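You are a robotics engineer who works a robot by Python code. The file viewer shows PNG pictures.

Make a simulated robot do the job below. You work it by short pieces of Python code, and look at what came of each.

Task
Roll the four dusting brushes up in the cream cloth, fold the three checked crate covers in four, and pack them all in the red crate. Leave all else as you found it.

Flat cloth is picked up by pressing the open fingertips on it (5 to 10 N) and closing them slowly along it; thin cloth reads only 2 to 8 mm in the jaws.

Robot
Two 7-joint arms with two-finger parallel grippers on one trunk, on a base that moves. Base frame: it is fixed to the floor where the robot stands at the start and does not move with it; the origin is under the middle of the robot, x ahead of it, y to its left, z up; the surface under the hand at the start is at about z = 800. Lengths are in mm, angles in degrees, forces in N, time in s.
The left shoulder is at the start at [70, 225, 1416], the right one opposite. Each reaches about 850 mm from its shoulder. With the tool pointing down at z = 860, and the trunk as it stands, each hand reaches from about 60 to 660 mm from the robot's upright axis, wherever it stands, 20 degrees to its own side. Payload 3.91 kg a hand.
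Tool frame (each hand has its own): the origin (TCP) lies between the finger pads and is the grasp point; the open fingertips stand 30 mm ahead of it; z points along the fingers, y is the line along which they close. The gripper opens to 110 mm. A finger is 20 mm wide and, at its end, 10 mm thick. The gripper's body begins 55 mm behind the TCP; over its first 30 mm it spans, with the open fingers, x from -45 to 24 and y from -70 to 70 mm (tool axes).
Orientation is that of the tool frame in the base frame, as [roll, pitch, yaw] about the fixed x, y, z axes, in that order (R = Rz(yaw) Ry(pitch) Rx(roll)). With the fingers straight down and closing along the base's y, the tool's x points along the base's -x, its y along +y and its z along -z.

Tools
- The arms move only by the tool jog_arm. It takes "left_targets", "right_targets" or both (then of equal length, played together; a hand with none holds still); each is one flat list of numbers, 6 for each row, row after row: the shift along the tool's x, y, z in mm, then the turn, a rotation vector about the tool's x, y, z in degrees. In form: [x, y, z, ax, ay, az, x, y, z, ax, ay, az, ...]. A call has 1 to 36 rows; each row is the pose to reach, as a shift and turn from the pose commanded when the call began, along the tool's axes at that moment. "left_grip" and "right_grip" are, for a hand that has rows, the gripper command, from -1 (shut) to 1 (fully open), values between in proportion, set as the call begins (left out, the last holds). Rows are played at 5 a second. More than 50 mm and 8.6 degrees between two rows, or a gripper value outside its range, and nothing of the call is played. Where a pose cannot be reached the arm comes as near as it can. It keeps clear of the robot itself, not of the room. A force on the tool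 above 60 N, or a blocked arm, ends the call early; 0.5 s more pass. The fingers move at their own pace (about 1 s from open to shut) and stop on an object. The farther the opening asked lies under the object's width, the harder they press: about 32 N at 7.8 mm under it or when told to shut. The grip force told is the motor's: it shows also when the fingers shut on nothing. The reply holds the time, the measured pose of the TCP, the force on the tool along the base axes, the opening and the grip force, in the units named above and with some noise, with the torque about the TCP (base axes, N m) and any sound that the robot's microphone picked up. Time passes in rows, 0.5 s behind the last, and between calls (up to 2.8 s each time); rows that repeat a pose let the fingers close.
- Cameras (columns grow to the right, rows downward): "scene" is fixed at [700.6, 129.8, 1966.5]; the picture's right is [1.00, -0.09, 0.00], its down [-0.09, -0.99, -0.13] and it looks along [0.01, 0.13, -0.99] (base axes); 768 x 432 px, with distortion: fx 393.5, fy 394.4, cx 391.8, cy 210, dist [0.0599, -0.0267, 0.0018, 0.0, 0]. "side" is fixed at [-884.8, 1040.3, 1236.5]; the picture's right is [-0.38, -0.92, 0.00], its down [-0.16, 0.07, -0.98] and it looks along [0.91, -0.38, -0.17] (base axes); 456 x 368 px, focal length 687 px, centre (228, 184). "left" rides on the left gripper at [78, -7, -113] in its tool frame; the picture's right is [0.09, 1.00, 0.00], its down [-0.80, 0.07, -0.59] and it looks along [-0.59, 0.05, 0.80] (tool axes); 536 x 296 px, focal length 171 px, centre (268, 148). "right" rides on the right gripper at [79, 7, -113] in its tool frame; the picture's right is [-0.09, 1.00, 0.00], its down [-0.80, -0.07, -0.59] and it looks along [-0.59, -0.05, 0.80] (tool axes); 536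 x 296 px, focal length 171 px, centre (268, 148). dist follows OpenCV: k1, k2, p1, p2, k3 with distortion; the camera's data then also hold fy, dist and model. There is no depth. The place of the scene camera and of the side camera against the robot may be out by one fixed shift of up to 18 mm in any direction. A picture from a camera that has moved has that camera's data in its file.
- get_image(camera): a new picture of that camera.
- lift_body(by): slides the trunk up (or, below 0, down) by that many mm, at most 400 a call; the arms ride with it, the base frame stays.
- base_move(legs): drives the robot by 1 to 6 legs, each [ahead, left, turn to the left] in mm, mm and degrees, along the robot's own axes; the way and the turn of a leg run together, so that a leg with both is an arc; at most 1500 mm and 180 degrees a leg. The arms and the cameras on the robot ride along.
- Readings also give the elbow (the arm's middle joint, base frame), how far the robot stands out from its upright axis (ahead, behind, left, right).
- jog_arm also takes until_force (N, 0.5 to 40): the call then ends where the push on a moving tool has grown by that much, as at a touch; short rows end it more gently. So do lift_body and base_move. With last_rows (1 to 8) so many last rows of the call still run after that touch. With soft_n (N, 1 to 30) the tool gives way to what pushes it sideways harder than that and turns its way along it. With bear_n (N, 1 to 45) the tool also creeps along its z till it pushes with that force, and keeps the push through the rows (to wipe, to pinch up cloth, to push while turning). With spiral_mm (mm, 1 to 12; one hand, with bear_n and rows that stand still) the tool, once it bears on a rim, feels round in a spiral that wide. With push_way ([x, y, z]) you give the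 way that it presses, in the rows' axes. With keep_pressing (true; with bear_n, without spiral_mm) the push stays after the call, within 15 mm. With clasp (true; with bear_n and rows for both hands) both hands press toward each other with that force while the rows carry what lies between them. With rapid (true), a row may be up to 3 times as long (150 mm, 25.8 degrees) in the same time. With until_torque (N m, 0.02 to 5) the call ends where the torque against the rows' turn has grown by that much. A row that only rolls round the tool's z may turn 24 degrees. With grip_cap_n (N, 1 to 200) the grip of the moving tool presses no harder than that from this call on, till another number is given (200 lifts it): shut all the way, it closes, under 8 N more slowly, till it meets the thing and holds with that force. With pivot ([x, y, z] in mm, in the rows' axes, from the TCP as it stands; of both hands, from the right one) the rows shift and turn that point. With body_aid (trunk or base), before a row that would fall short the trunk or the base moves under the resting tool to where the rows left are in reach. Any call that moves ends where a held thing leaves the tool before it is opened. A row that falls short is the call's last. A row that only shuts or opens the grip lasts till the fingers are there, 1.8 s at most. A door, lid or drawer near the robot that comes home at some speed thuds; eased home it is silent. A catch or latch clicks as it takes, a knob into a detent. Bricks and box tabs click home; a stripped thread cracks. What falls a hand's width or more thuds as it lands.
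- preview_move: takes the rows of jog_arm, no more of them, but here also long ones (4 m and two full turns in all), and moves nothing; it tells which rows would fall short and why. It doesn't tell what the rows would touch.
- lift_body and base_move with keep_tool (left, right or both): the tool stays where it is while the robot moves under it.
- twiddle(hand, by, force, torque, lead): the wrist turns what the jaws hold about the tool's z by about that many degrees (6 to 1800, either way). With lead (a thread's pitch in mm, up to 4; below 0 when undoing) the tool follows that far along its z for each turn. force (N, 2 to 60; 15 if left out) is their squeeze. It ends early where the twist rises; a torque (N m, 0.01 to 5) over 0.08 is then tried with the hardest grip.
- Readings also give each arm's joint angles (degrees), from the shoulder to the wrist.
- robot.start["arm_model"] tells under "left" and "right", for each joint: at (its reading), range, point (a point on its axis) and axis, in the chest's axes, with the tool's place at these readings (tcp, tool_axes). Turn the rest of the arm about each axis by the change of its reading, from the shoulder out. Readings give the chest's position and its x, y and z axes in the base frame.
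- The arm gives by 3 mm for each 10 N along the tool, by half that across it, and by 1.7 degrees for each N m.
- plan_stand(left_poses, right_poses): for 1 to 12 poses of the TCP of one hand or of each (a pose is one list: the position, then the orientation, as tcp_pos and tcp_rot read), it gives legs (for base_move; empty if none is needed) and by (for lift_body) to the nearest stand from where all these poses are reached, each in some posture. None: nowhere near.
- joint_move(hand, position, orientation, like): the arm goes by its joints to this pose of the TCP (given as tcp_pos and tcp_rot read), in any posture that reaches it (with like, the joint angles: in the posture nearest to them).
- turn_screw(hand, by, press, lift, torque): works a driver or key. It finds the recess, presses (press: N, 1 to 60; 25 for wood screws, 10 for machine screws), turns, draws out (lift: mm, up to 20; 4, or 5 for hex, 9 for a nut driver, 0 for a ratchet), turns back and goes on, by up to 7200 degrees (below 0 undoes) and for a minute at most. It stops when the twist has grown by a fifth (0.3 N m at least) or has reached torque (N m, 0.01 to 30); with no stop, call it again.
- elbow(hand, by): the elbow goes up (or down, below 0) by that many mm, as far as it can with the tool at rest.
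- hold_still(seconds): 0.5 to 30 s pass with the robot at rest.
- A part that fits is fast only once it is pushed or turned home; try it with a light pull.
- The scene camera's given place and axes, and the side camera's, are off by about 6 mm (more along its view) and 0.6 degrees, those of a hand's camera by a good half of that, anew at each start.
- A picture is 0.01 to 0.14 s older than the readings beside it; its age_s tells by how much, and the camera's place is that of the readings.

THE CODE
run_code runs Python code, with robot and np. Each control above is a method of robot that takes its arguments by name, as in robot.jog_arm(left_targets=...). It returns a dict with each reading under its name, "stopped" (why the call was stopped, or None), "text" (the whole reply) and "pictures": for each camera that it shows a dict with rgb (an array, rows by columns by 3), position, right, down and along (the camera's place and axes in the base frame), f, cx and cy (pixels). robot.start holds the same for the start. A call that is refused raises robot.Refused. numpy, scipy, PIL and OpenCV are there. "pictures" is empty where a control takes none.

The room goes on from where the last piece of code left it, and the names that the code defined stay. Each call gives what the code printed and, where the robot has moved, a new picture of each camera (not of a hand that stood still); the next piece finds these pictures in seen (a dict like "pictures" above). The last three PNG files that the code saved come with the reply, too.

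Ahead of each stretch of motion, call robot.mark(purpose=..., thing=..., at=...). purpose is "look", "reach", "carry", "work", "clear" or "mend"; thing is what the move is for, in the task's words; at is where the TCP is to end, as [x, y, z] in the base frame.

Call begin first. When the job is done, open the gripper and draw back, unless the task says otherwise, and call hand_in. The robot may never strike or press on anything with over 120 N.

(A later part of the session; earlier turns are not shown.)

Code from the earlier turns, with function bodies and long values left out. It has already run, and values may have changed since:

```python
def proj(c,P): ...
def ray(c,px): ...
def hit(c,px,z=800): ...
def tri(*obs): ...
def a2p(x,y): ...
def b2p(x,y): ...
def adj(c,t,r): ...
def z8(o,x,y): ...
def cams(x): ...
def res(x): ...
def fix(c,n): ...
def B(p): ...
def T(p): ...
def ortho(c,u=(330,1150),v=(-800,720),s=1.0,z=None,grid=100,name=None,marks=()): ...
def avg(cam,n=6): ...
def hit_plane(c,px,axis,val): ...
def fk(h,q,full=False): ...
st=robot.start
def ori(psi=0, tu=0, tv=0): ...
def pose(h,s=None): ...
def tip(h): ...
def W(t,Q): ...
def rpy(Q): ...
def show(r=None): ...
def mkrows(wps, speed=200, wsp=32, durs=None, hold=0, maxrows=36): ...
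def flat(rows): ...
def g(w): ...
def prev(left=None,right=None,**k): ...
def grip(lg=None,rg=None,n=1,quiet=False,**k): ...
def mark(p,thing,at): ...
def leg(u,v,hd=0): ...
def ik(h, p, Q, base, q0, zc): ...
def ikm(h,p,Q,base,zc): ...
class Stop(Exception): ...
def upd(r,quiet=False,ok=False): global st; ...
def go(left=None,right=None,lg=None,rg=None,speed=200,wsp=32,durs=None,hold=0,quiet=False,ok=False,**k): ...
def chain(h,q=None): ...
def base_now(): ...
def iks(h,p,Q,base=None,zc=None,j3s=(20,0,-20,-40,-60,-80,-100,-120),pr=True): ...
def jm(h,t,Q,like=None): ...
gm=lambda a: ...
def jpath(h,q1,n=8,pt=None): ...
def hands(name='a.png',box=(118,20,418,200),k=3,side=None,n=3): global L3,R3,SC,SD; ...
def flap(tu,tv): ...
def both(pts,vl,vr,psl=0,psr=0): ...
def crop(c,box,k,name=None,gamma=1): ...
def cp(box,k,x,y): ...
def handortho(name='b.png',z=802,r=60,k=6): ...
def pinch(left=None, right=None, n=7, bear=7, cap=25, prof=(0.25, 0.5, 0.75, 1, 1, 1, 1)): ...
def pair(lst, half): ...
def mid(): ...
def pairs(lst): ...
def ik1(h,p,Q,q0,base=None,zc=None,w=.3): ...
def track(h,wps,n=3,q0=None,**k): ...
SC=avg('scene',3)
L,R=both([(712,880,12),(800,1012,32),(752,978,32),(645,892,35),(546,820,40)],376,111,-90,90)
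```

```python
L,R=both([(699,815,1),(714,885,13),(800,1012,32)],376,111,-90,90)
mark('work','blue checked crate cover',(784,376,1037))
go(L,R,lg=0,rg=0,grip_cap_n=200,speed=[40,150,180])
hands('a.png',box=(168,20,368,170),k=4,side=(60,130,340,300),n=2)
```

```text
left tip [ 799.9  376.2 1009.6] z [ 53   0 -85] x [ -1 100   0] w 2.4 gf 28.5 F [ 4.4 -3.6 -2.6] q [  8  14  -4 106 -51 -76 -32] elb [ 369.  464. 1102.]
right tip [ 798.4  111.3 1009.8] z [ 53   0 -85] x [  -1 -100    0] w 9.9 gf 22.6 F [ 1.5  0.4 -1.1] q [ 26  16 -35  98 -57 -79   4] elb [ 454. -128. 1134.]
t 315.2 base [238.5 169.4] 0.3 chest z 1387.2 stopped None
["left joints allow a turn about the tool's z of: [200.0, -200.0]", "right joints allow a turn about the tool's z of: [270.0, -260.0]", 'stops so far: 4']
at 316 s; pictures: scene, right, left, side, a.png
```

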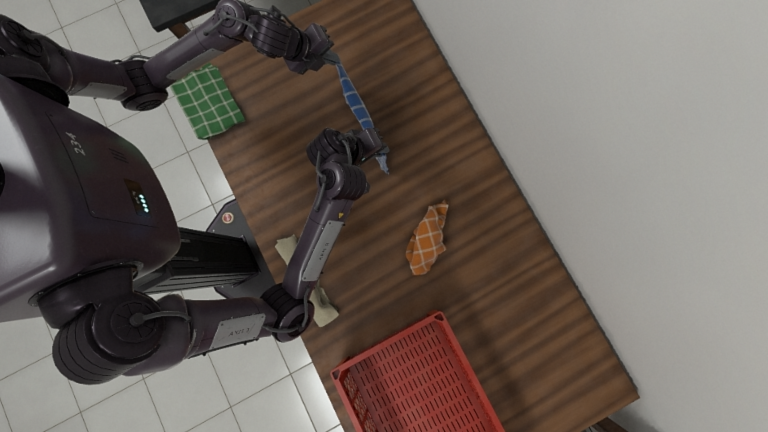

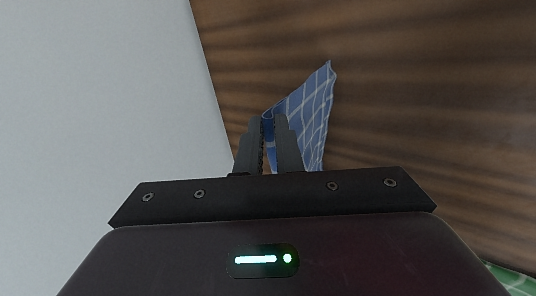

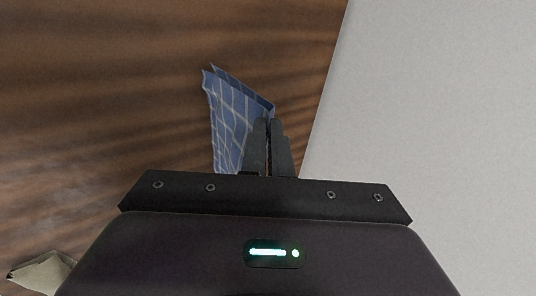

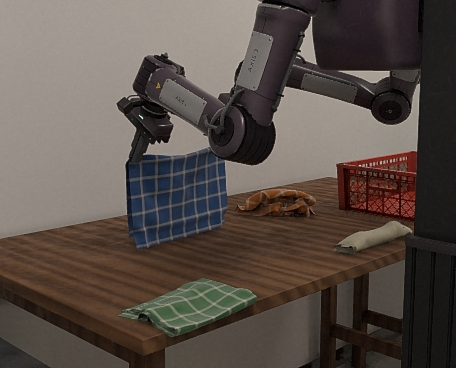

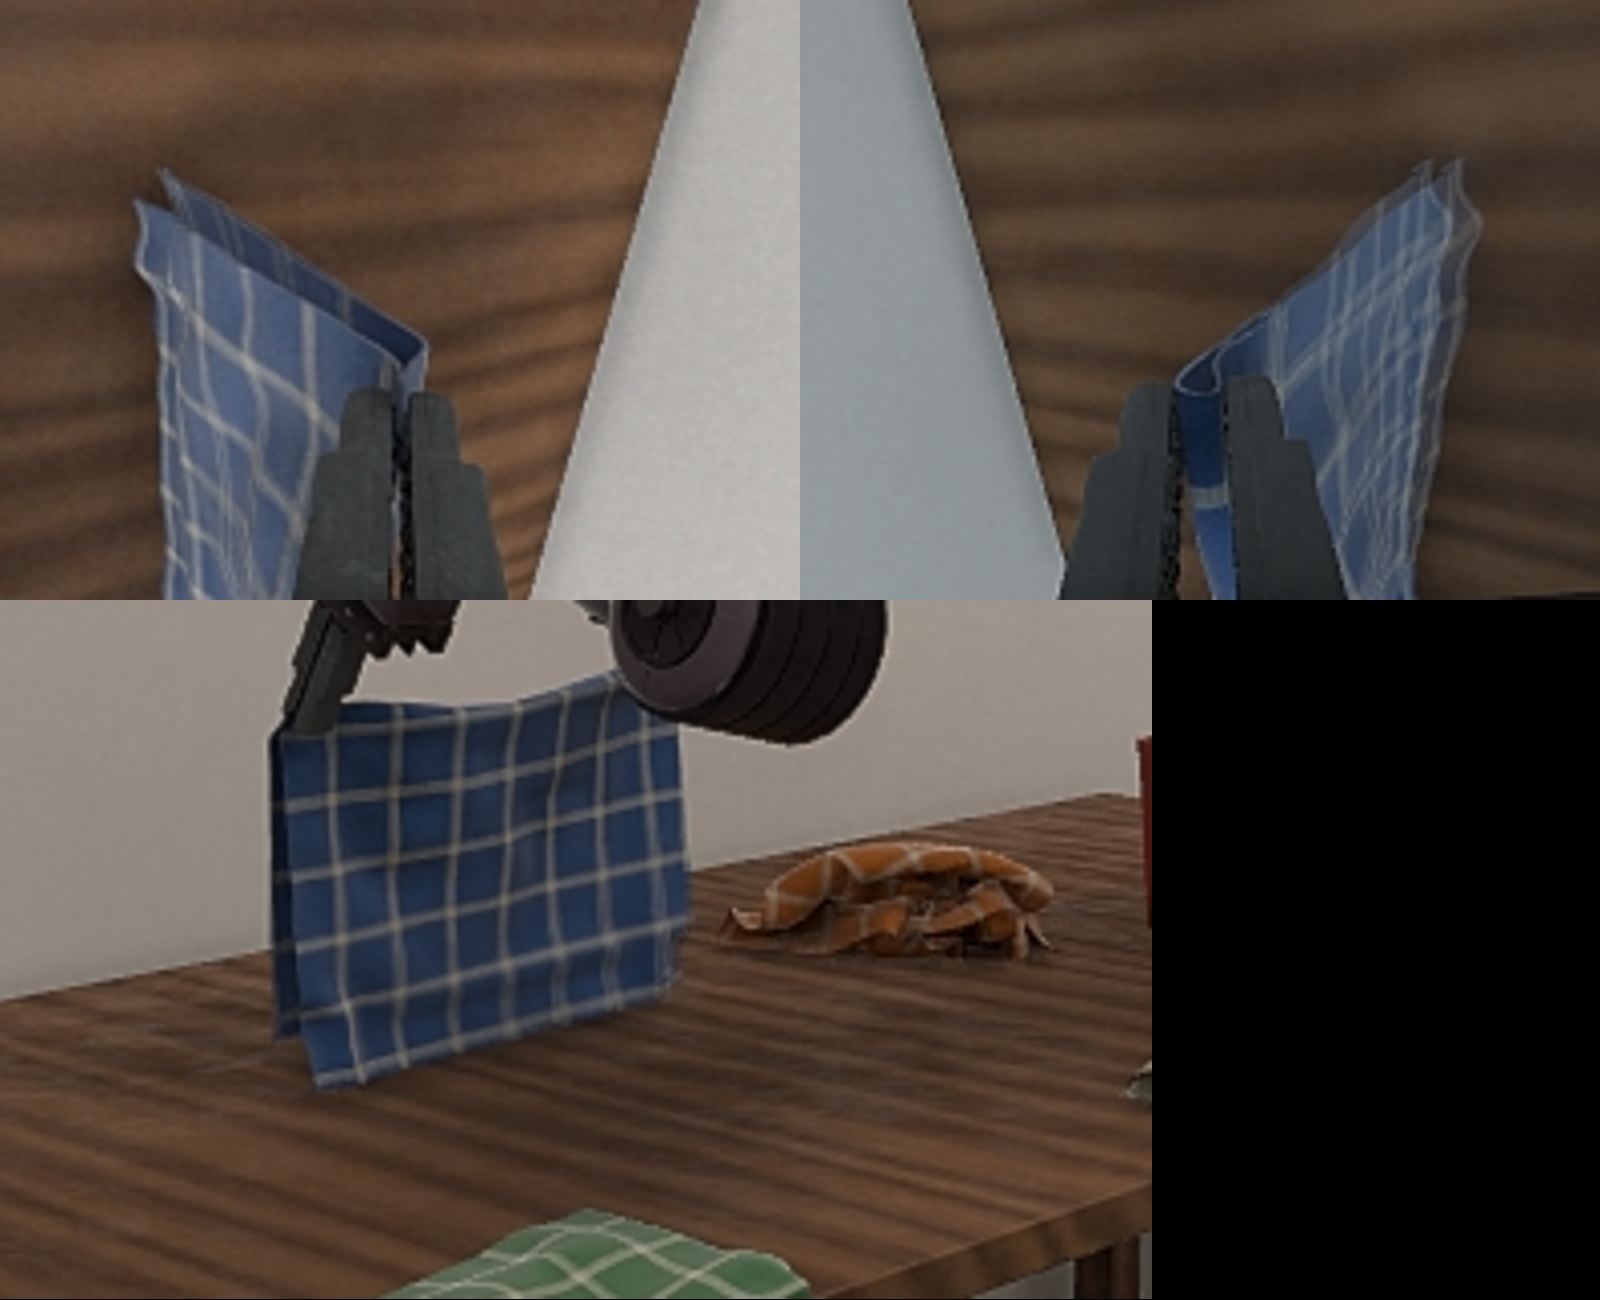

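```python
L,R=both([(752,980,32),(645,892,35),(548,820,40)],377,111,-90,90)
mark('work','blue checked crate cover',(529,377,843))
go(L,R,speed=[140,170,140],quiet=True)
L,R=both([(547,821,40),(530,845,36),(540,872,22)],377,111,-90,90)
mark('clear','blue checked crate cover',(529,377,900))
go(L,R,lg=32,rg=32,durs=[.55,.4,.5])
hands('a.png',box=(68,0,468,296),k=2,side=(60,170,340,340),n=5)
ortho(SC,(480,800),(60,430),3,z=803,grid=50,name='b.png')
```

```text
left tip [540.1 376.9 872.5] z [ 38   0 -93] x [  1 100   0] w 32.3 gf 0.1 F [ 2.1 -0.6 -2.3] q [-28  52 -31 125  -5 -58 -28] elb [ 231.  625. 1209.]
right tip [539.7 110.8 872.5] z [ 38   0 -93] x [   0 -100    0] w 31.9 gf 0.0 F [-0.   1.  -1.4] q [ 19  40 -82 117  -9 -77   3] elb [ 392. -234. 1160.]
t 321.5 base [238.5 169.4] 0.3 chest z 1386.8 stopped None
["left joints allow a turn about the tool's z of: [180.0, -140.0]", "right joints allow a turn about the tool's z of: [280.0, -290.0]", 'stops so far: 4']
at 322 s; pictures: scene, right, left, side, a.png, b.png
```

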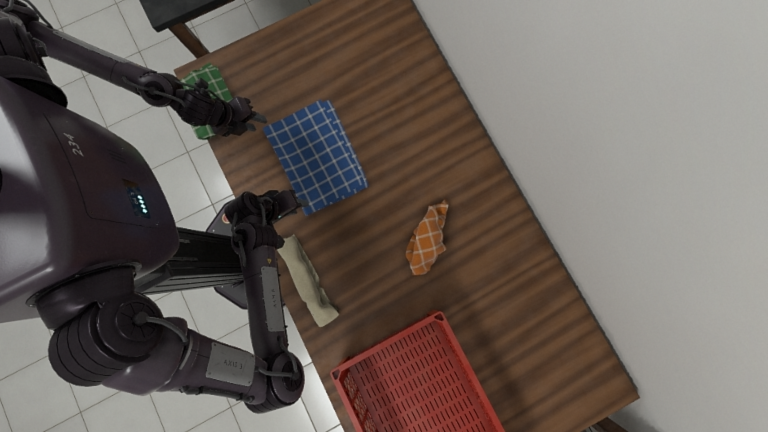

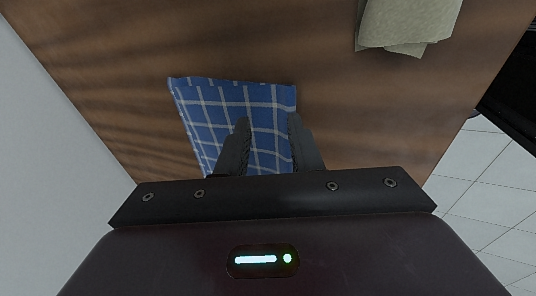

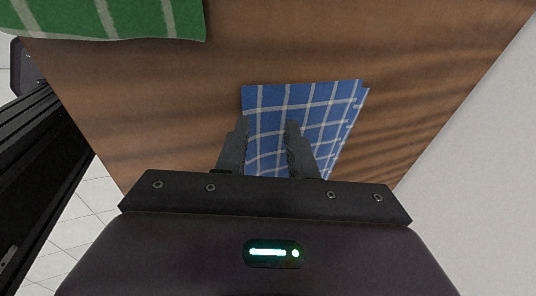

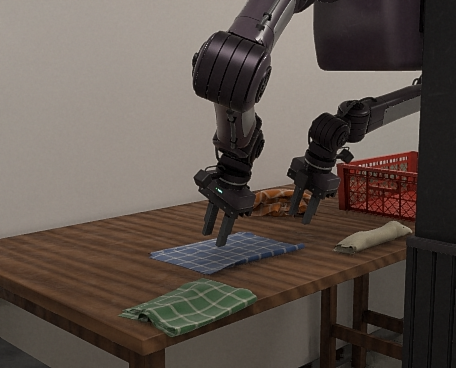

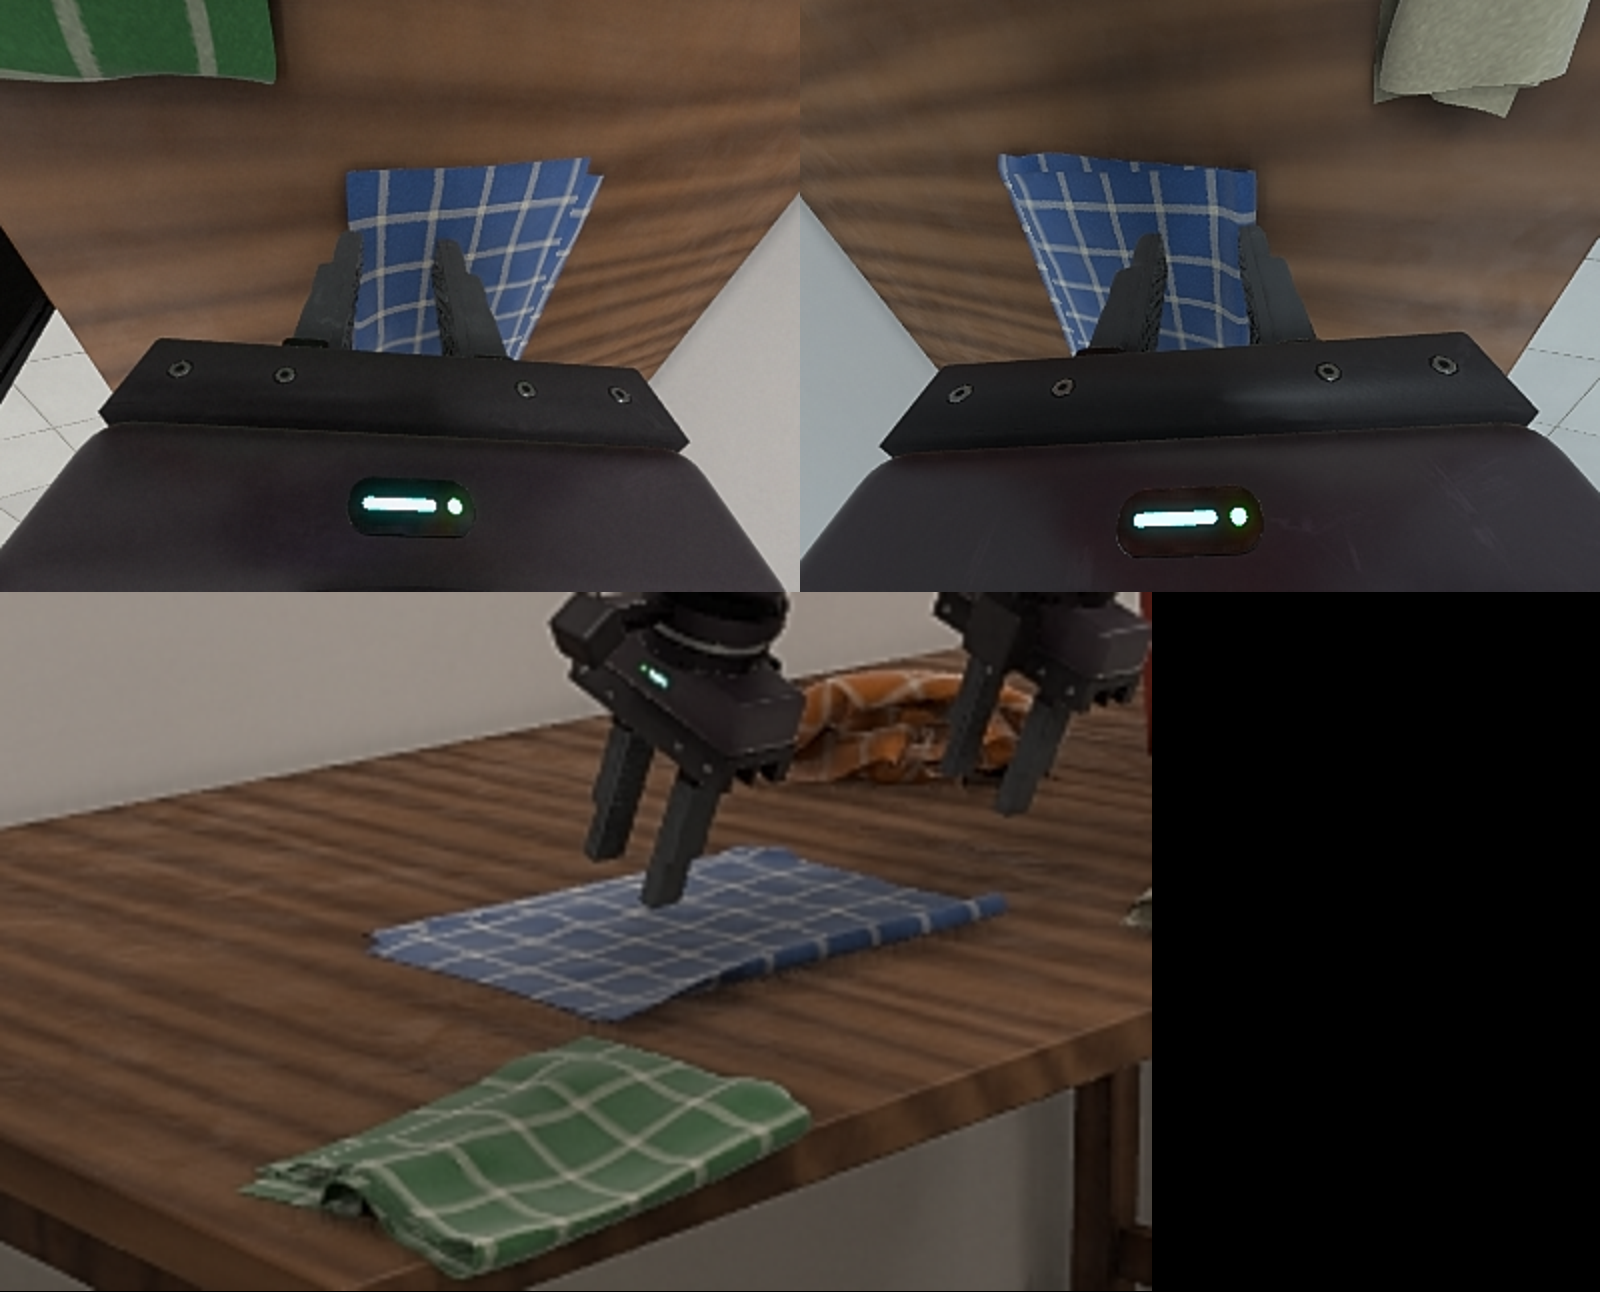

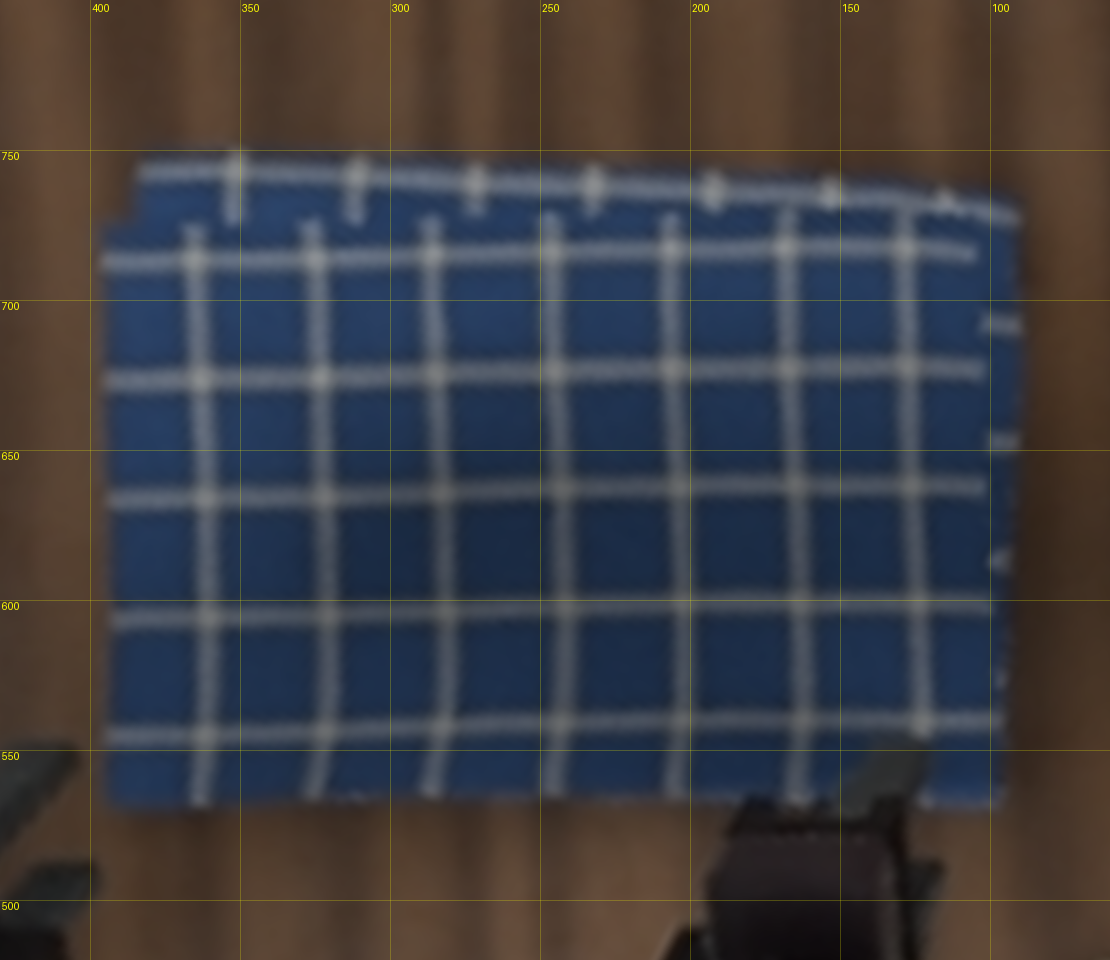

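```python
L=[W((665,330,868),ori(-135,8,0)),W((734,242,836),ori(-182,-3,0))]
R=[W((535,180,868),ori(45,10,0)),W((546,248,838),ori(0,0,0))]
track('left',L,1);track('right',R,1)
mark('reach','blue checked crate cover',(734,242,831))
go(L,R,lg=54,rg=54,wsp=41)
hands('a.png',box=(68,0,468,296),k=2,side=(60,170,340,340),n=4)
handortho('b.png',z=803,r=60,k=6)
```

```text
l [ 17  28 -34  93 -79 -61 -24] 0.0 [ 401.  527. 1135.]
l [ 42   8 -48  49 -75 -52 -75] 0.0 [ 517.  421. 1174.]
r [ -1  18 -60 107   4 -87  13] 0.0 [ 318. -133. 1096.]
r [  1  -2 -55  86  20 -88  35] 0.0 [ 325.  -30. 1087.]
left tip [734.5 242.1 835.1] z [  -5    0 -100] x [100  -3  -5] w 54.3 gf 0.2 F [ 1.5 -0.3 -1.6] q [ 37   6 -38  50 -74 -62 -82] elb [ 500.  412. 1158.]
right tip [545.9 248.  838.2] z [   0    0 -100] x [-100    0    0] w 53.9 gf 0.1 F [ 1.  -0.5  1.1] q [  0  -1 -56  88  19 -88  37] elb [ 323.  -34. 1088.]
t 325.0 base [238.5 169.4] 0.3 chest z 1387.4 stopped None
["left joints allow a turn about the tool's z of: [150.0, -160.0]", "right joints allow a turn about the tool's z of: [80.0, -360.0]", 'stops so far: 4']
at 325 s; pictures: scene, right, left, side, a.png, b.png
```

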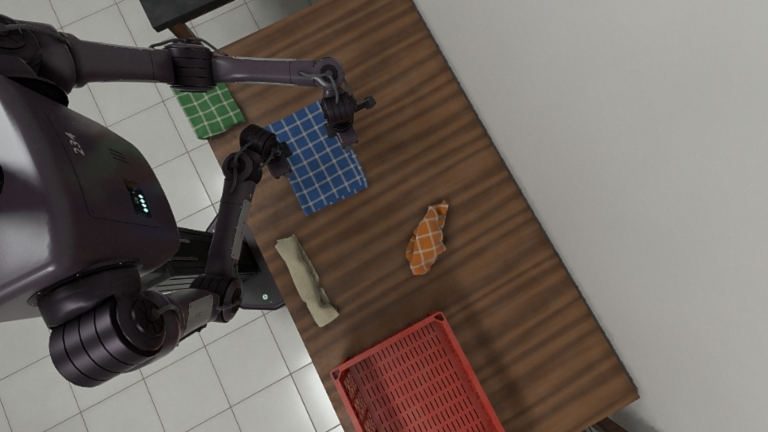

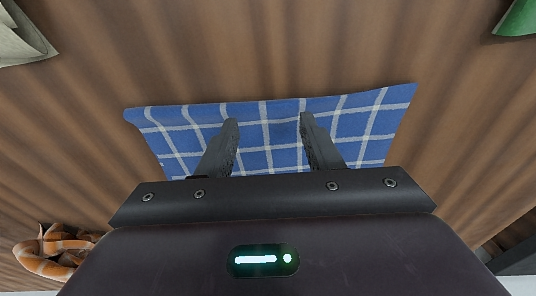

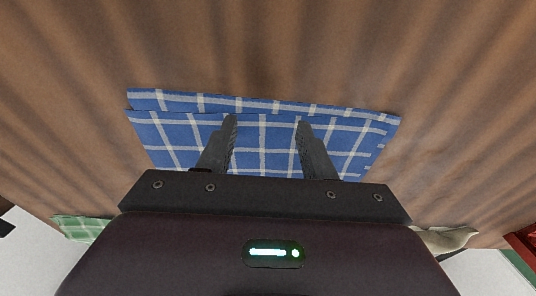

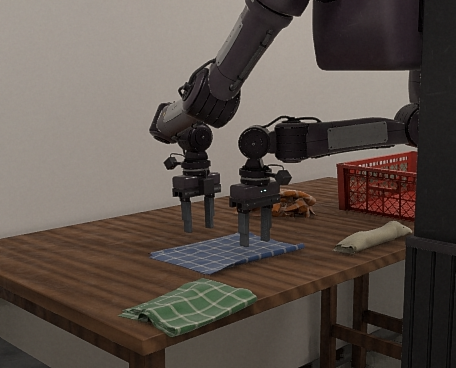

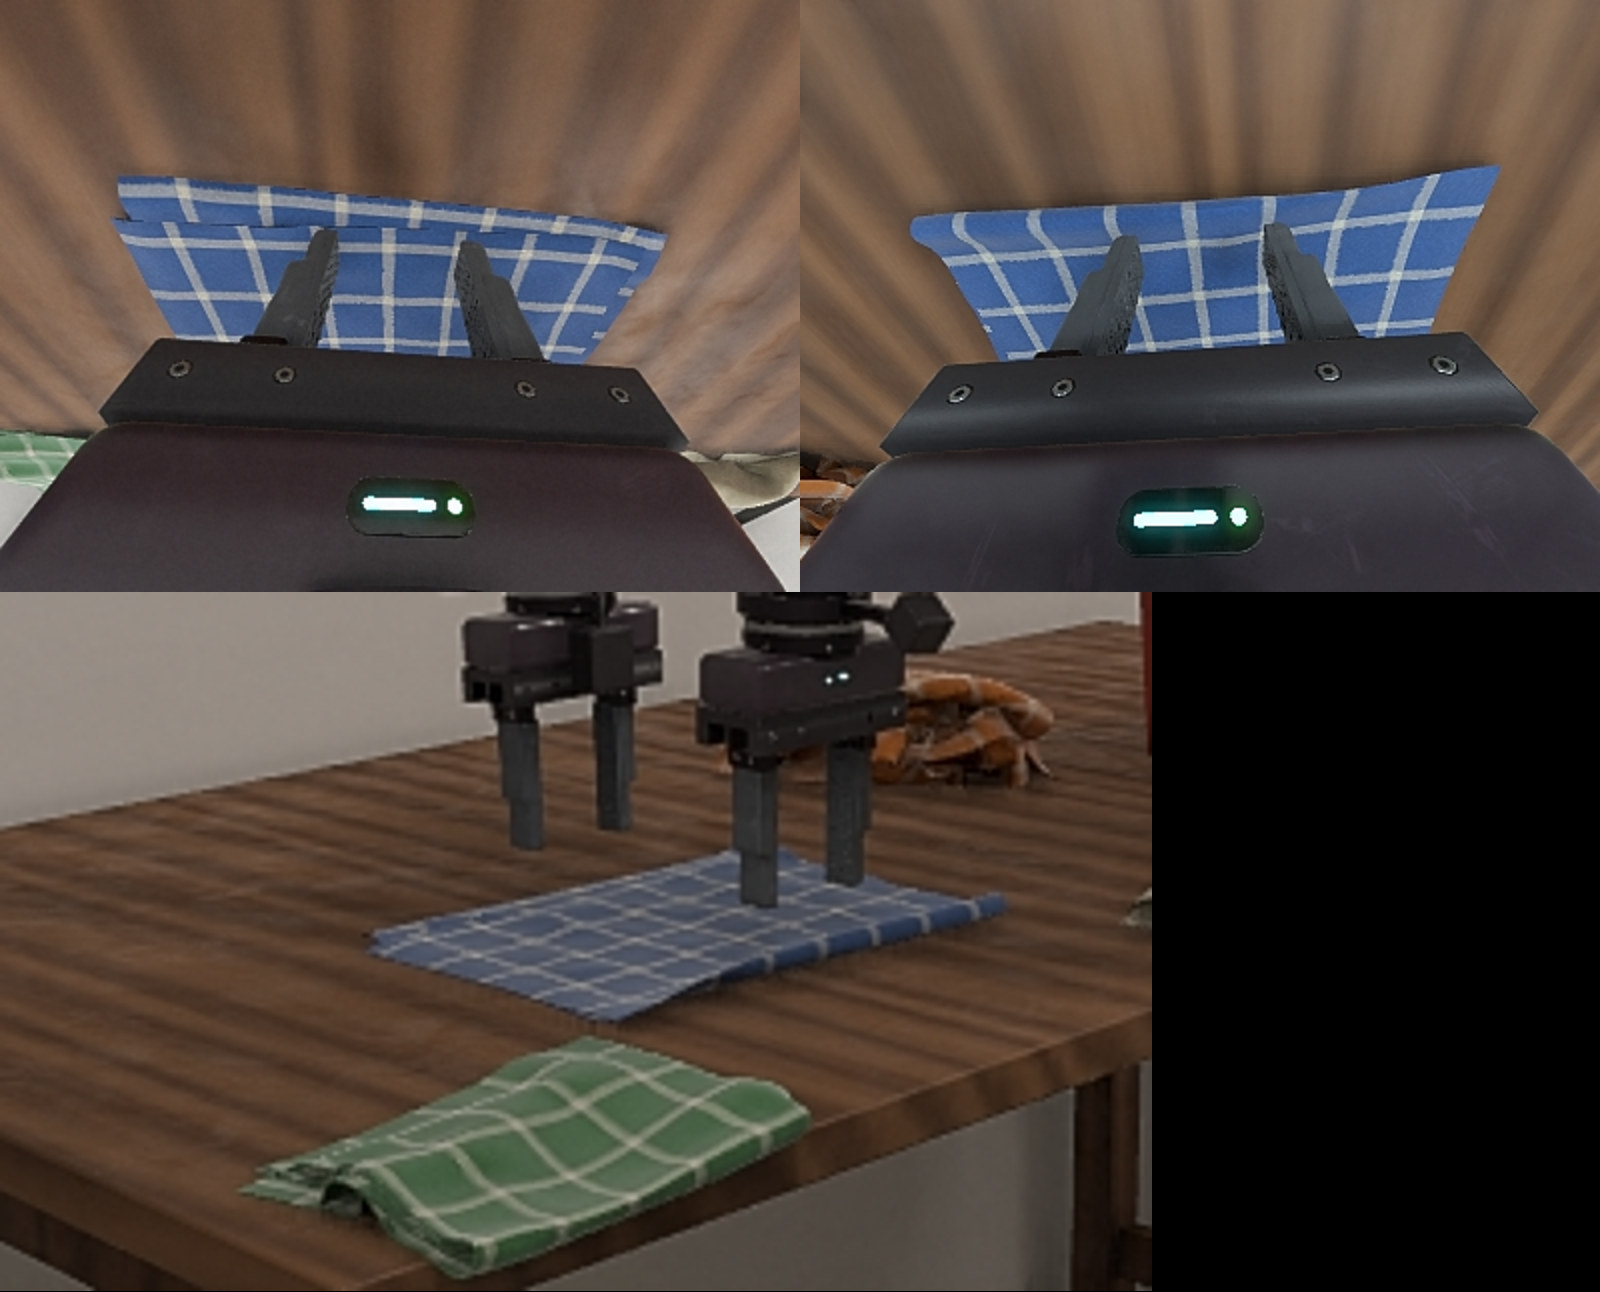

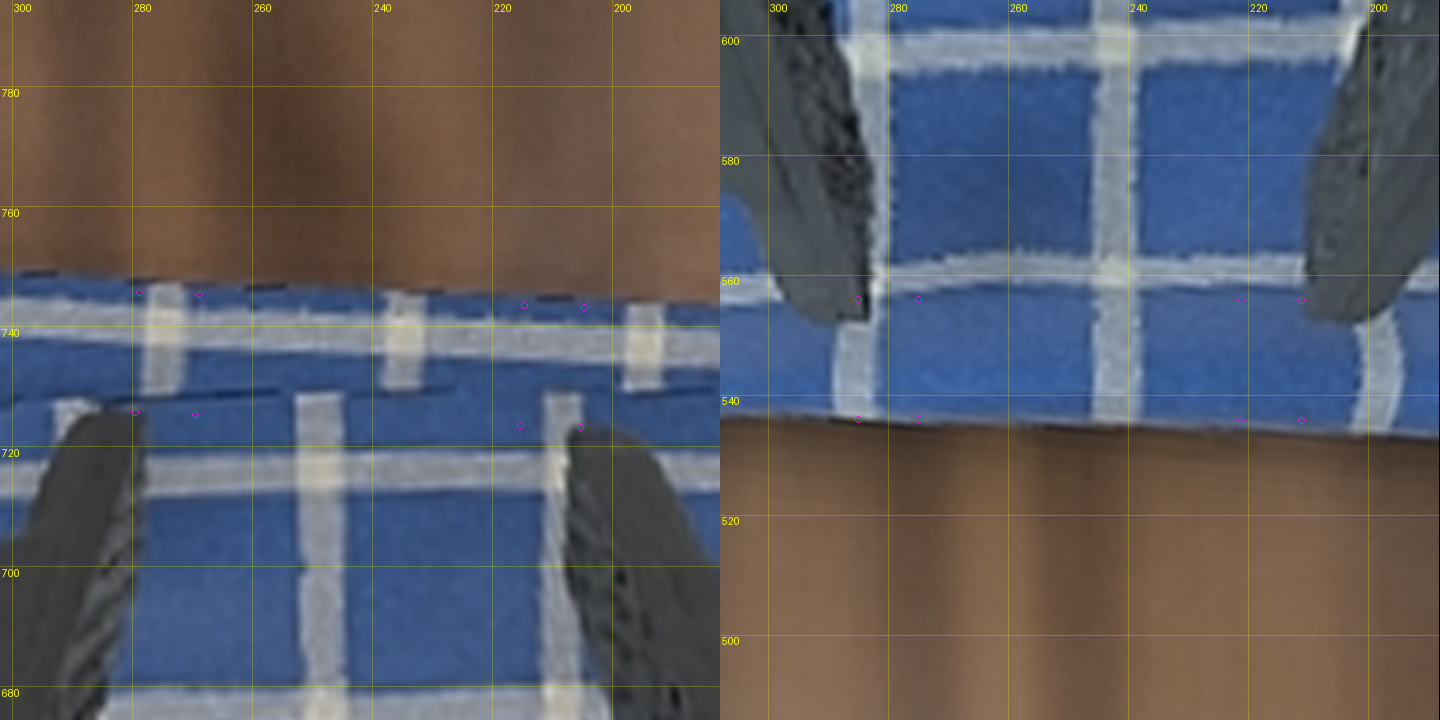

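```python
L=[W((732,244,818),ori(-181,-4,0)),W((732,244,801.2),ori(-181,-4,0))]
R=[W((545,245,820),ori(0,0,0)),W((545,245,800.8),ori(0,0,0))]
go(L,R,speed=[80,45],quiet=True)
pinch(left=(0,0),right=(0,0),bear=8,cap=32)
hands('a.png',box=(168,60,368,180),k=4,side=(100,200,340,310),n=5)
```

```text
left tip [732.9 242.2 803.2] z [  -7    0 -100] x [100  -2  -7] w 8.8 gf 31.7 F [ 0.5 -2.3  6.9] q [ 38   4 -42  43 -66 -58 -88] elb [ 503.  406. 1161.]
right tip [546.3 245.4 802. ] z [   0    1 -100] x [-100    0    0] w 8.6 gf 25.4 F [-0.5  1.3  8.5] q [ -1  -3 -53  81  17 -82  36] elb [ 317.  -25. 1089.]
t 329.6 base [238.5 169.4] 0.3 chest z 1387.5 stopped None
["left joints allow a turn about the tool's z of: [150.0, -170.0]", "right joints allow a turn about the tool's z of: [40.0, -360.0]", 'stops so far: 4']
at 330 s; pictures: scene, right, left, side, a.png
```

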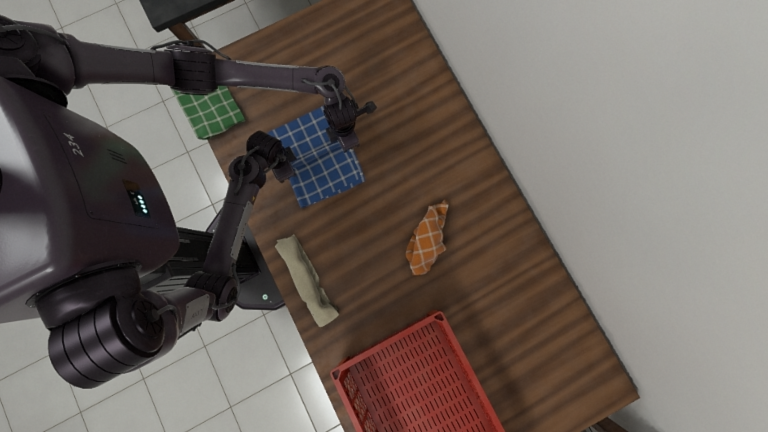

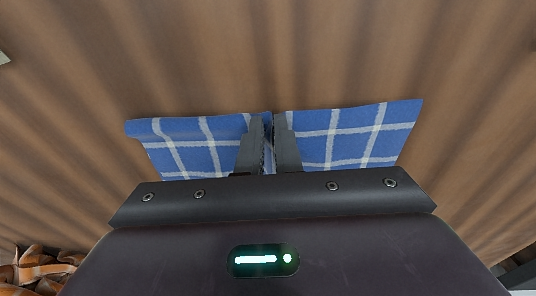

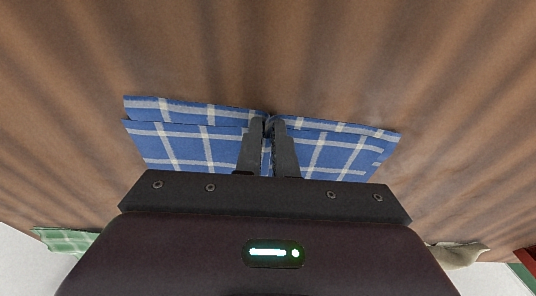

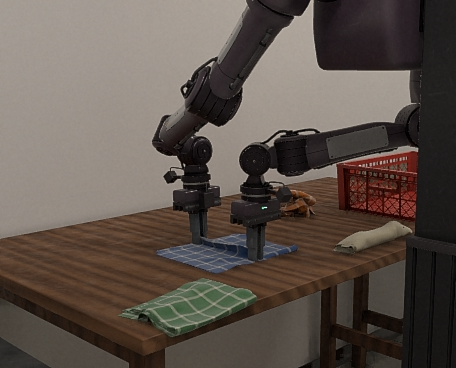

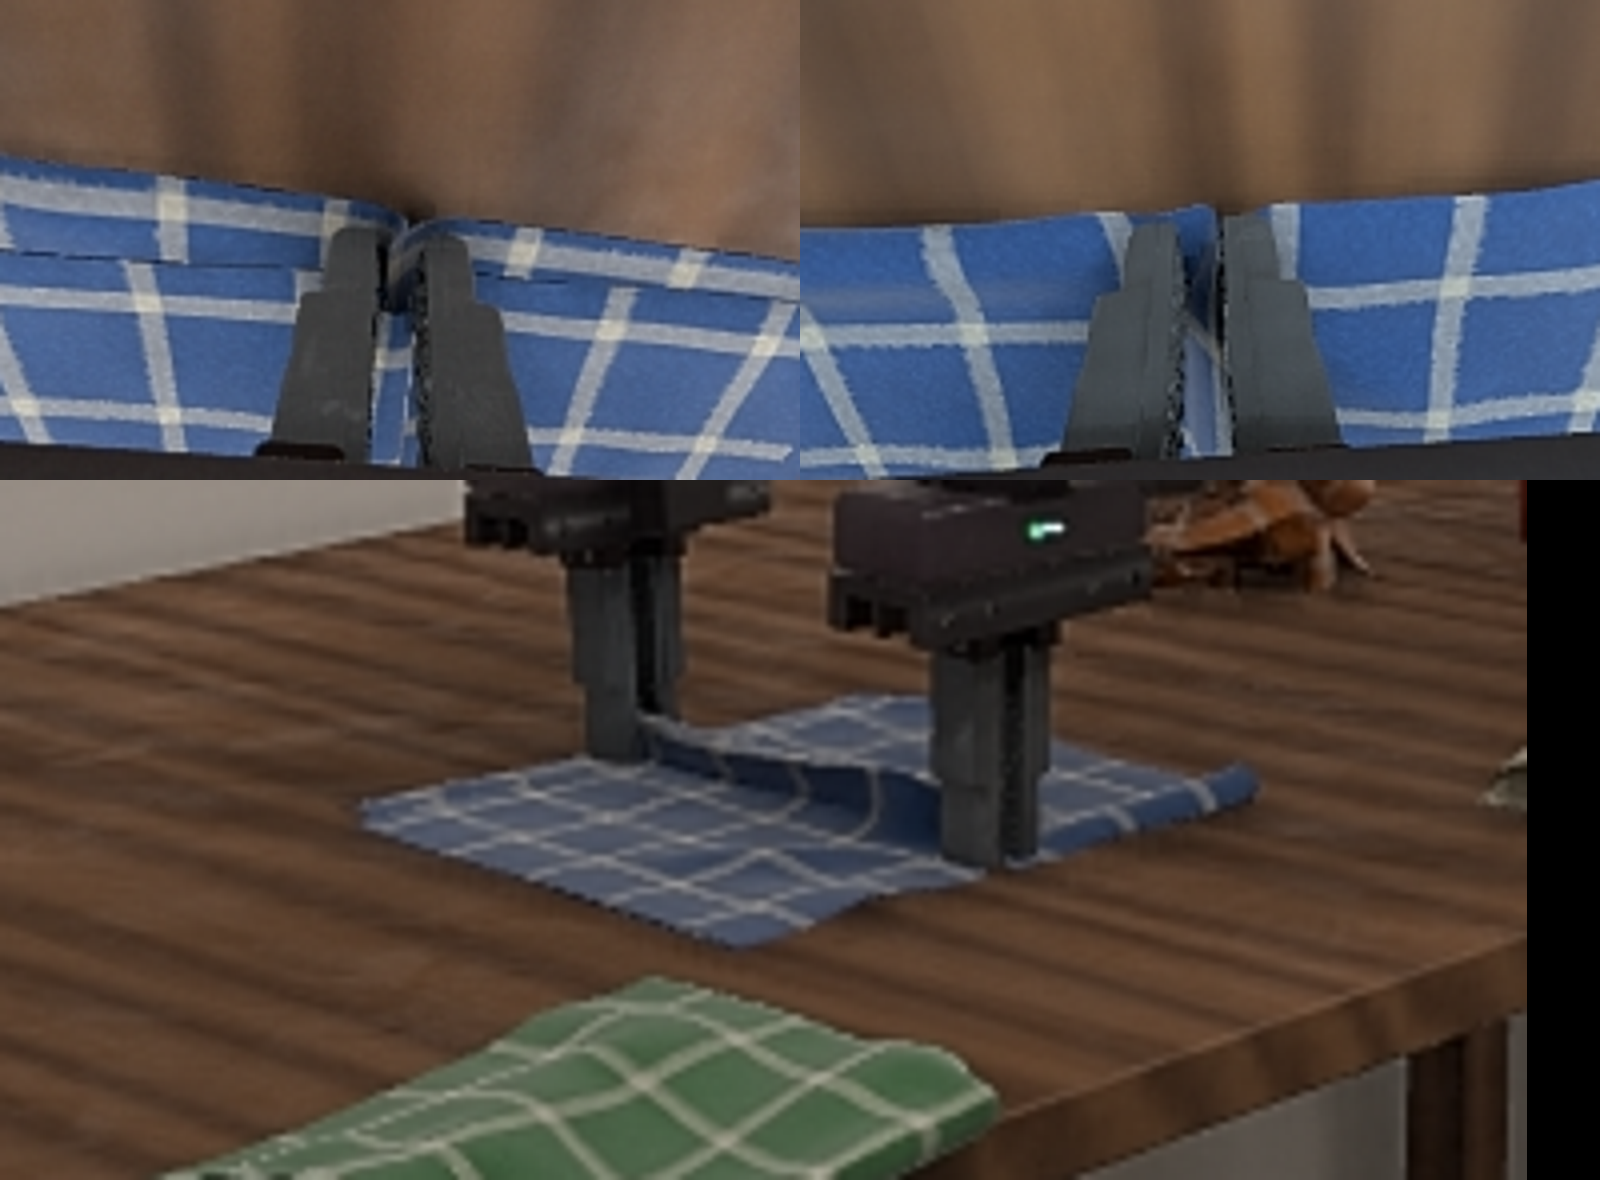

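```python
L=[W((734,243,850),ori(-181,0,0)),W((752,262,935),ori(-165,8,0)),W((768,315,965),ori(-128,18,0)),W((760,343,965),ori(-90,24,0))]
R=[W((547,244,850),ori(0,7,0)),W((571,213,935),ori(15,22,0)),W((653,168,965),ori(52,26,0)),W((760,156,965),ori(90,24,0))]
track('left',L,1);track('right',R,2)
r=prev(L,R,speed=[70,150,150,150],wsp=38)
```

```text
l [ 35   8 -38  57 -76 -63 -78] 0.0 [ 493.  423. 1154.]
l [ 20  -8  -2  79 -79 -97 -82] 0.0 [ 429.  354. 1116.]
l [ 13   1  -3  94 -64 -89 -61] 0.0 [ 394.  399. 1101.]
l [  4   9  -6 104 -43 -81 -39] 0.0 [ 347.  437. 1094.]
r [  1   1 -58  86  20 -84  39] 0.0 [ 324.  -43. 1087.]
r [  3   4 -64  92  22 -86  42] 0.0 [ 337.  -60. 1088.]
r [ 11  12 -72 102  22 -90  43] 0.0 [ 372. -100. 1096.]
r [ 20  19 -80 111  21 -92  46] 0.0 [ 411. -134. 1115.]
r [ 17  21 -70 112  11 -91  27] 0.0 [ 401. -145. 1115.]
r [ 14  21 -59 113   1 -89   9] 0.0 [ 389. -147. 1112.]
r [ 13  14 -46 105 -12 -87 -11] 0.0 [ 390. -113. 1103.]
r [ 18   8 -38  95 -24 -85 -28] 0.0 [ 416.  -85. 1107.]
19 rows: every row is in reach
at 330 s; pictures: scene, side
```

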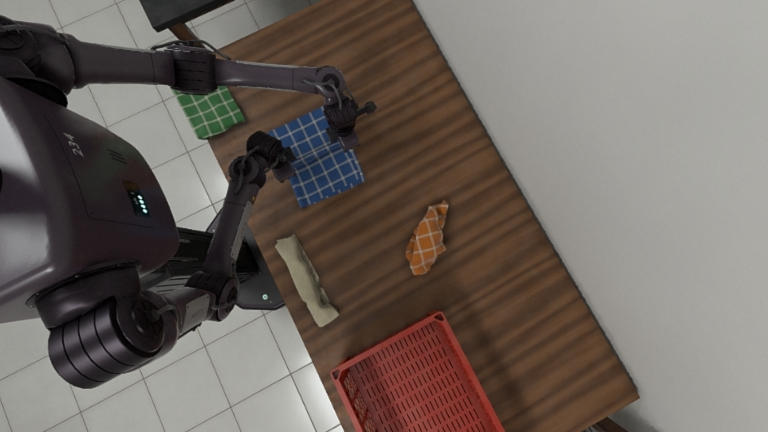

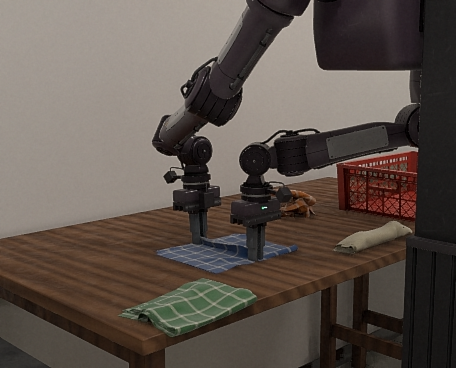

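```python
R=[W((547,244,850),ori(0,7,2)),W((571,213,935),ori(15,22,9)),W((653,168,965),ori(52,28,9)),W((760,156,965),ori(90,26,2))]
mark('work','blue checked crate cover',(748,343,992))
go(L[:1],R[:1],speed=80)
hands('b.png',box=(168,60,368,180),k=4,side=(100,180,340,310),n=2)
assert min(st['left_grip_width'],st['right_grip_width'])>1.5
go(L[1:],R[1:],speed=150,wsp=38)
hands('a.png',box=(168,30,368,180),k=4,side=(80,140,340,310),n=2)
```

```text
left tip [732.9 244.5 847.5] z [   0    0 -100] x [100  -2   0] w 8.1 gf 32.7 F [ 1.7 -1.7 -1.1] q [ 35   8 -38  59 -76 -63 -77] elb [ 488.  427. 1151.]
right tip [546.  244.  846.9] z [ 12   3 -99] x [-99   0 -12] w 3.3 gf 8.4 F [ 0.2  0.9 -1.6] q [  1   5 -62  93  22 -84  40] elb [ 325.  -64. 1087.]
t 331.3 base [238.6 169.3] 0.3 chest z 1387.4 stopped None
["left joints allow a turn about the tool's z of: [160.0, -200.0]", "right joints allow a turn about the tool's z of: [100.0, -360.0]", 'stops so far: 4']
left tip [760.2 343.1 964.4] z [ 41   1 -91] x [  0 100   1] w 3.1 gf 32.0 F [ 2.2 -2.2 -1.4] q [  3   9  -8 105 -38 -82 -43] elb [ 342.  439. 1092.]
right tip [760.3 156.7 964.3] z [ 43   4 -90] x [   2 -100   -3] w 3.3 gf 8.9 F [0.1 2.3 0.2] q [ 17  10 -38  97 -28 -82 -23] elb [ 412.  -97. 1108.]
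t 335.0 base [238.6 169.3] 0.3 chest z 1387.6 stopped None
["left joints allow a turn about the tool's z of: [210.0, -220.0]", "right joints allow a turn about the tool's z of: [190.0, -270.0]", 'stops so far: 4']
at 336 s; pictures: scene, right, left, side, b.png, a.png
```

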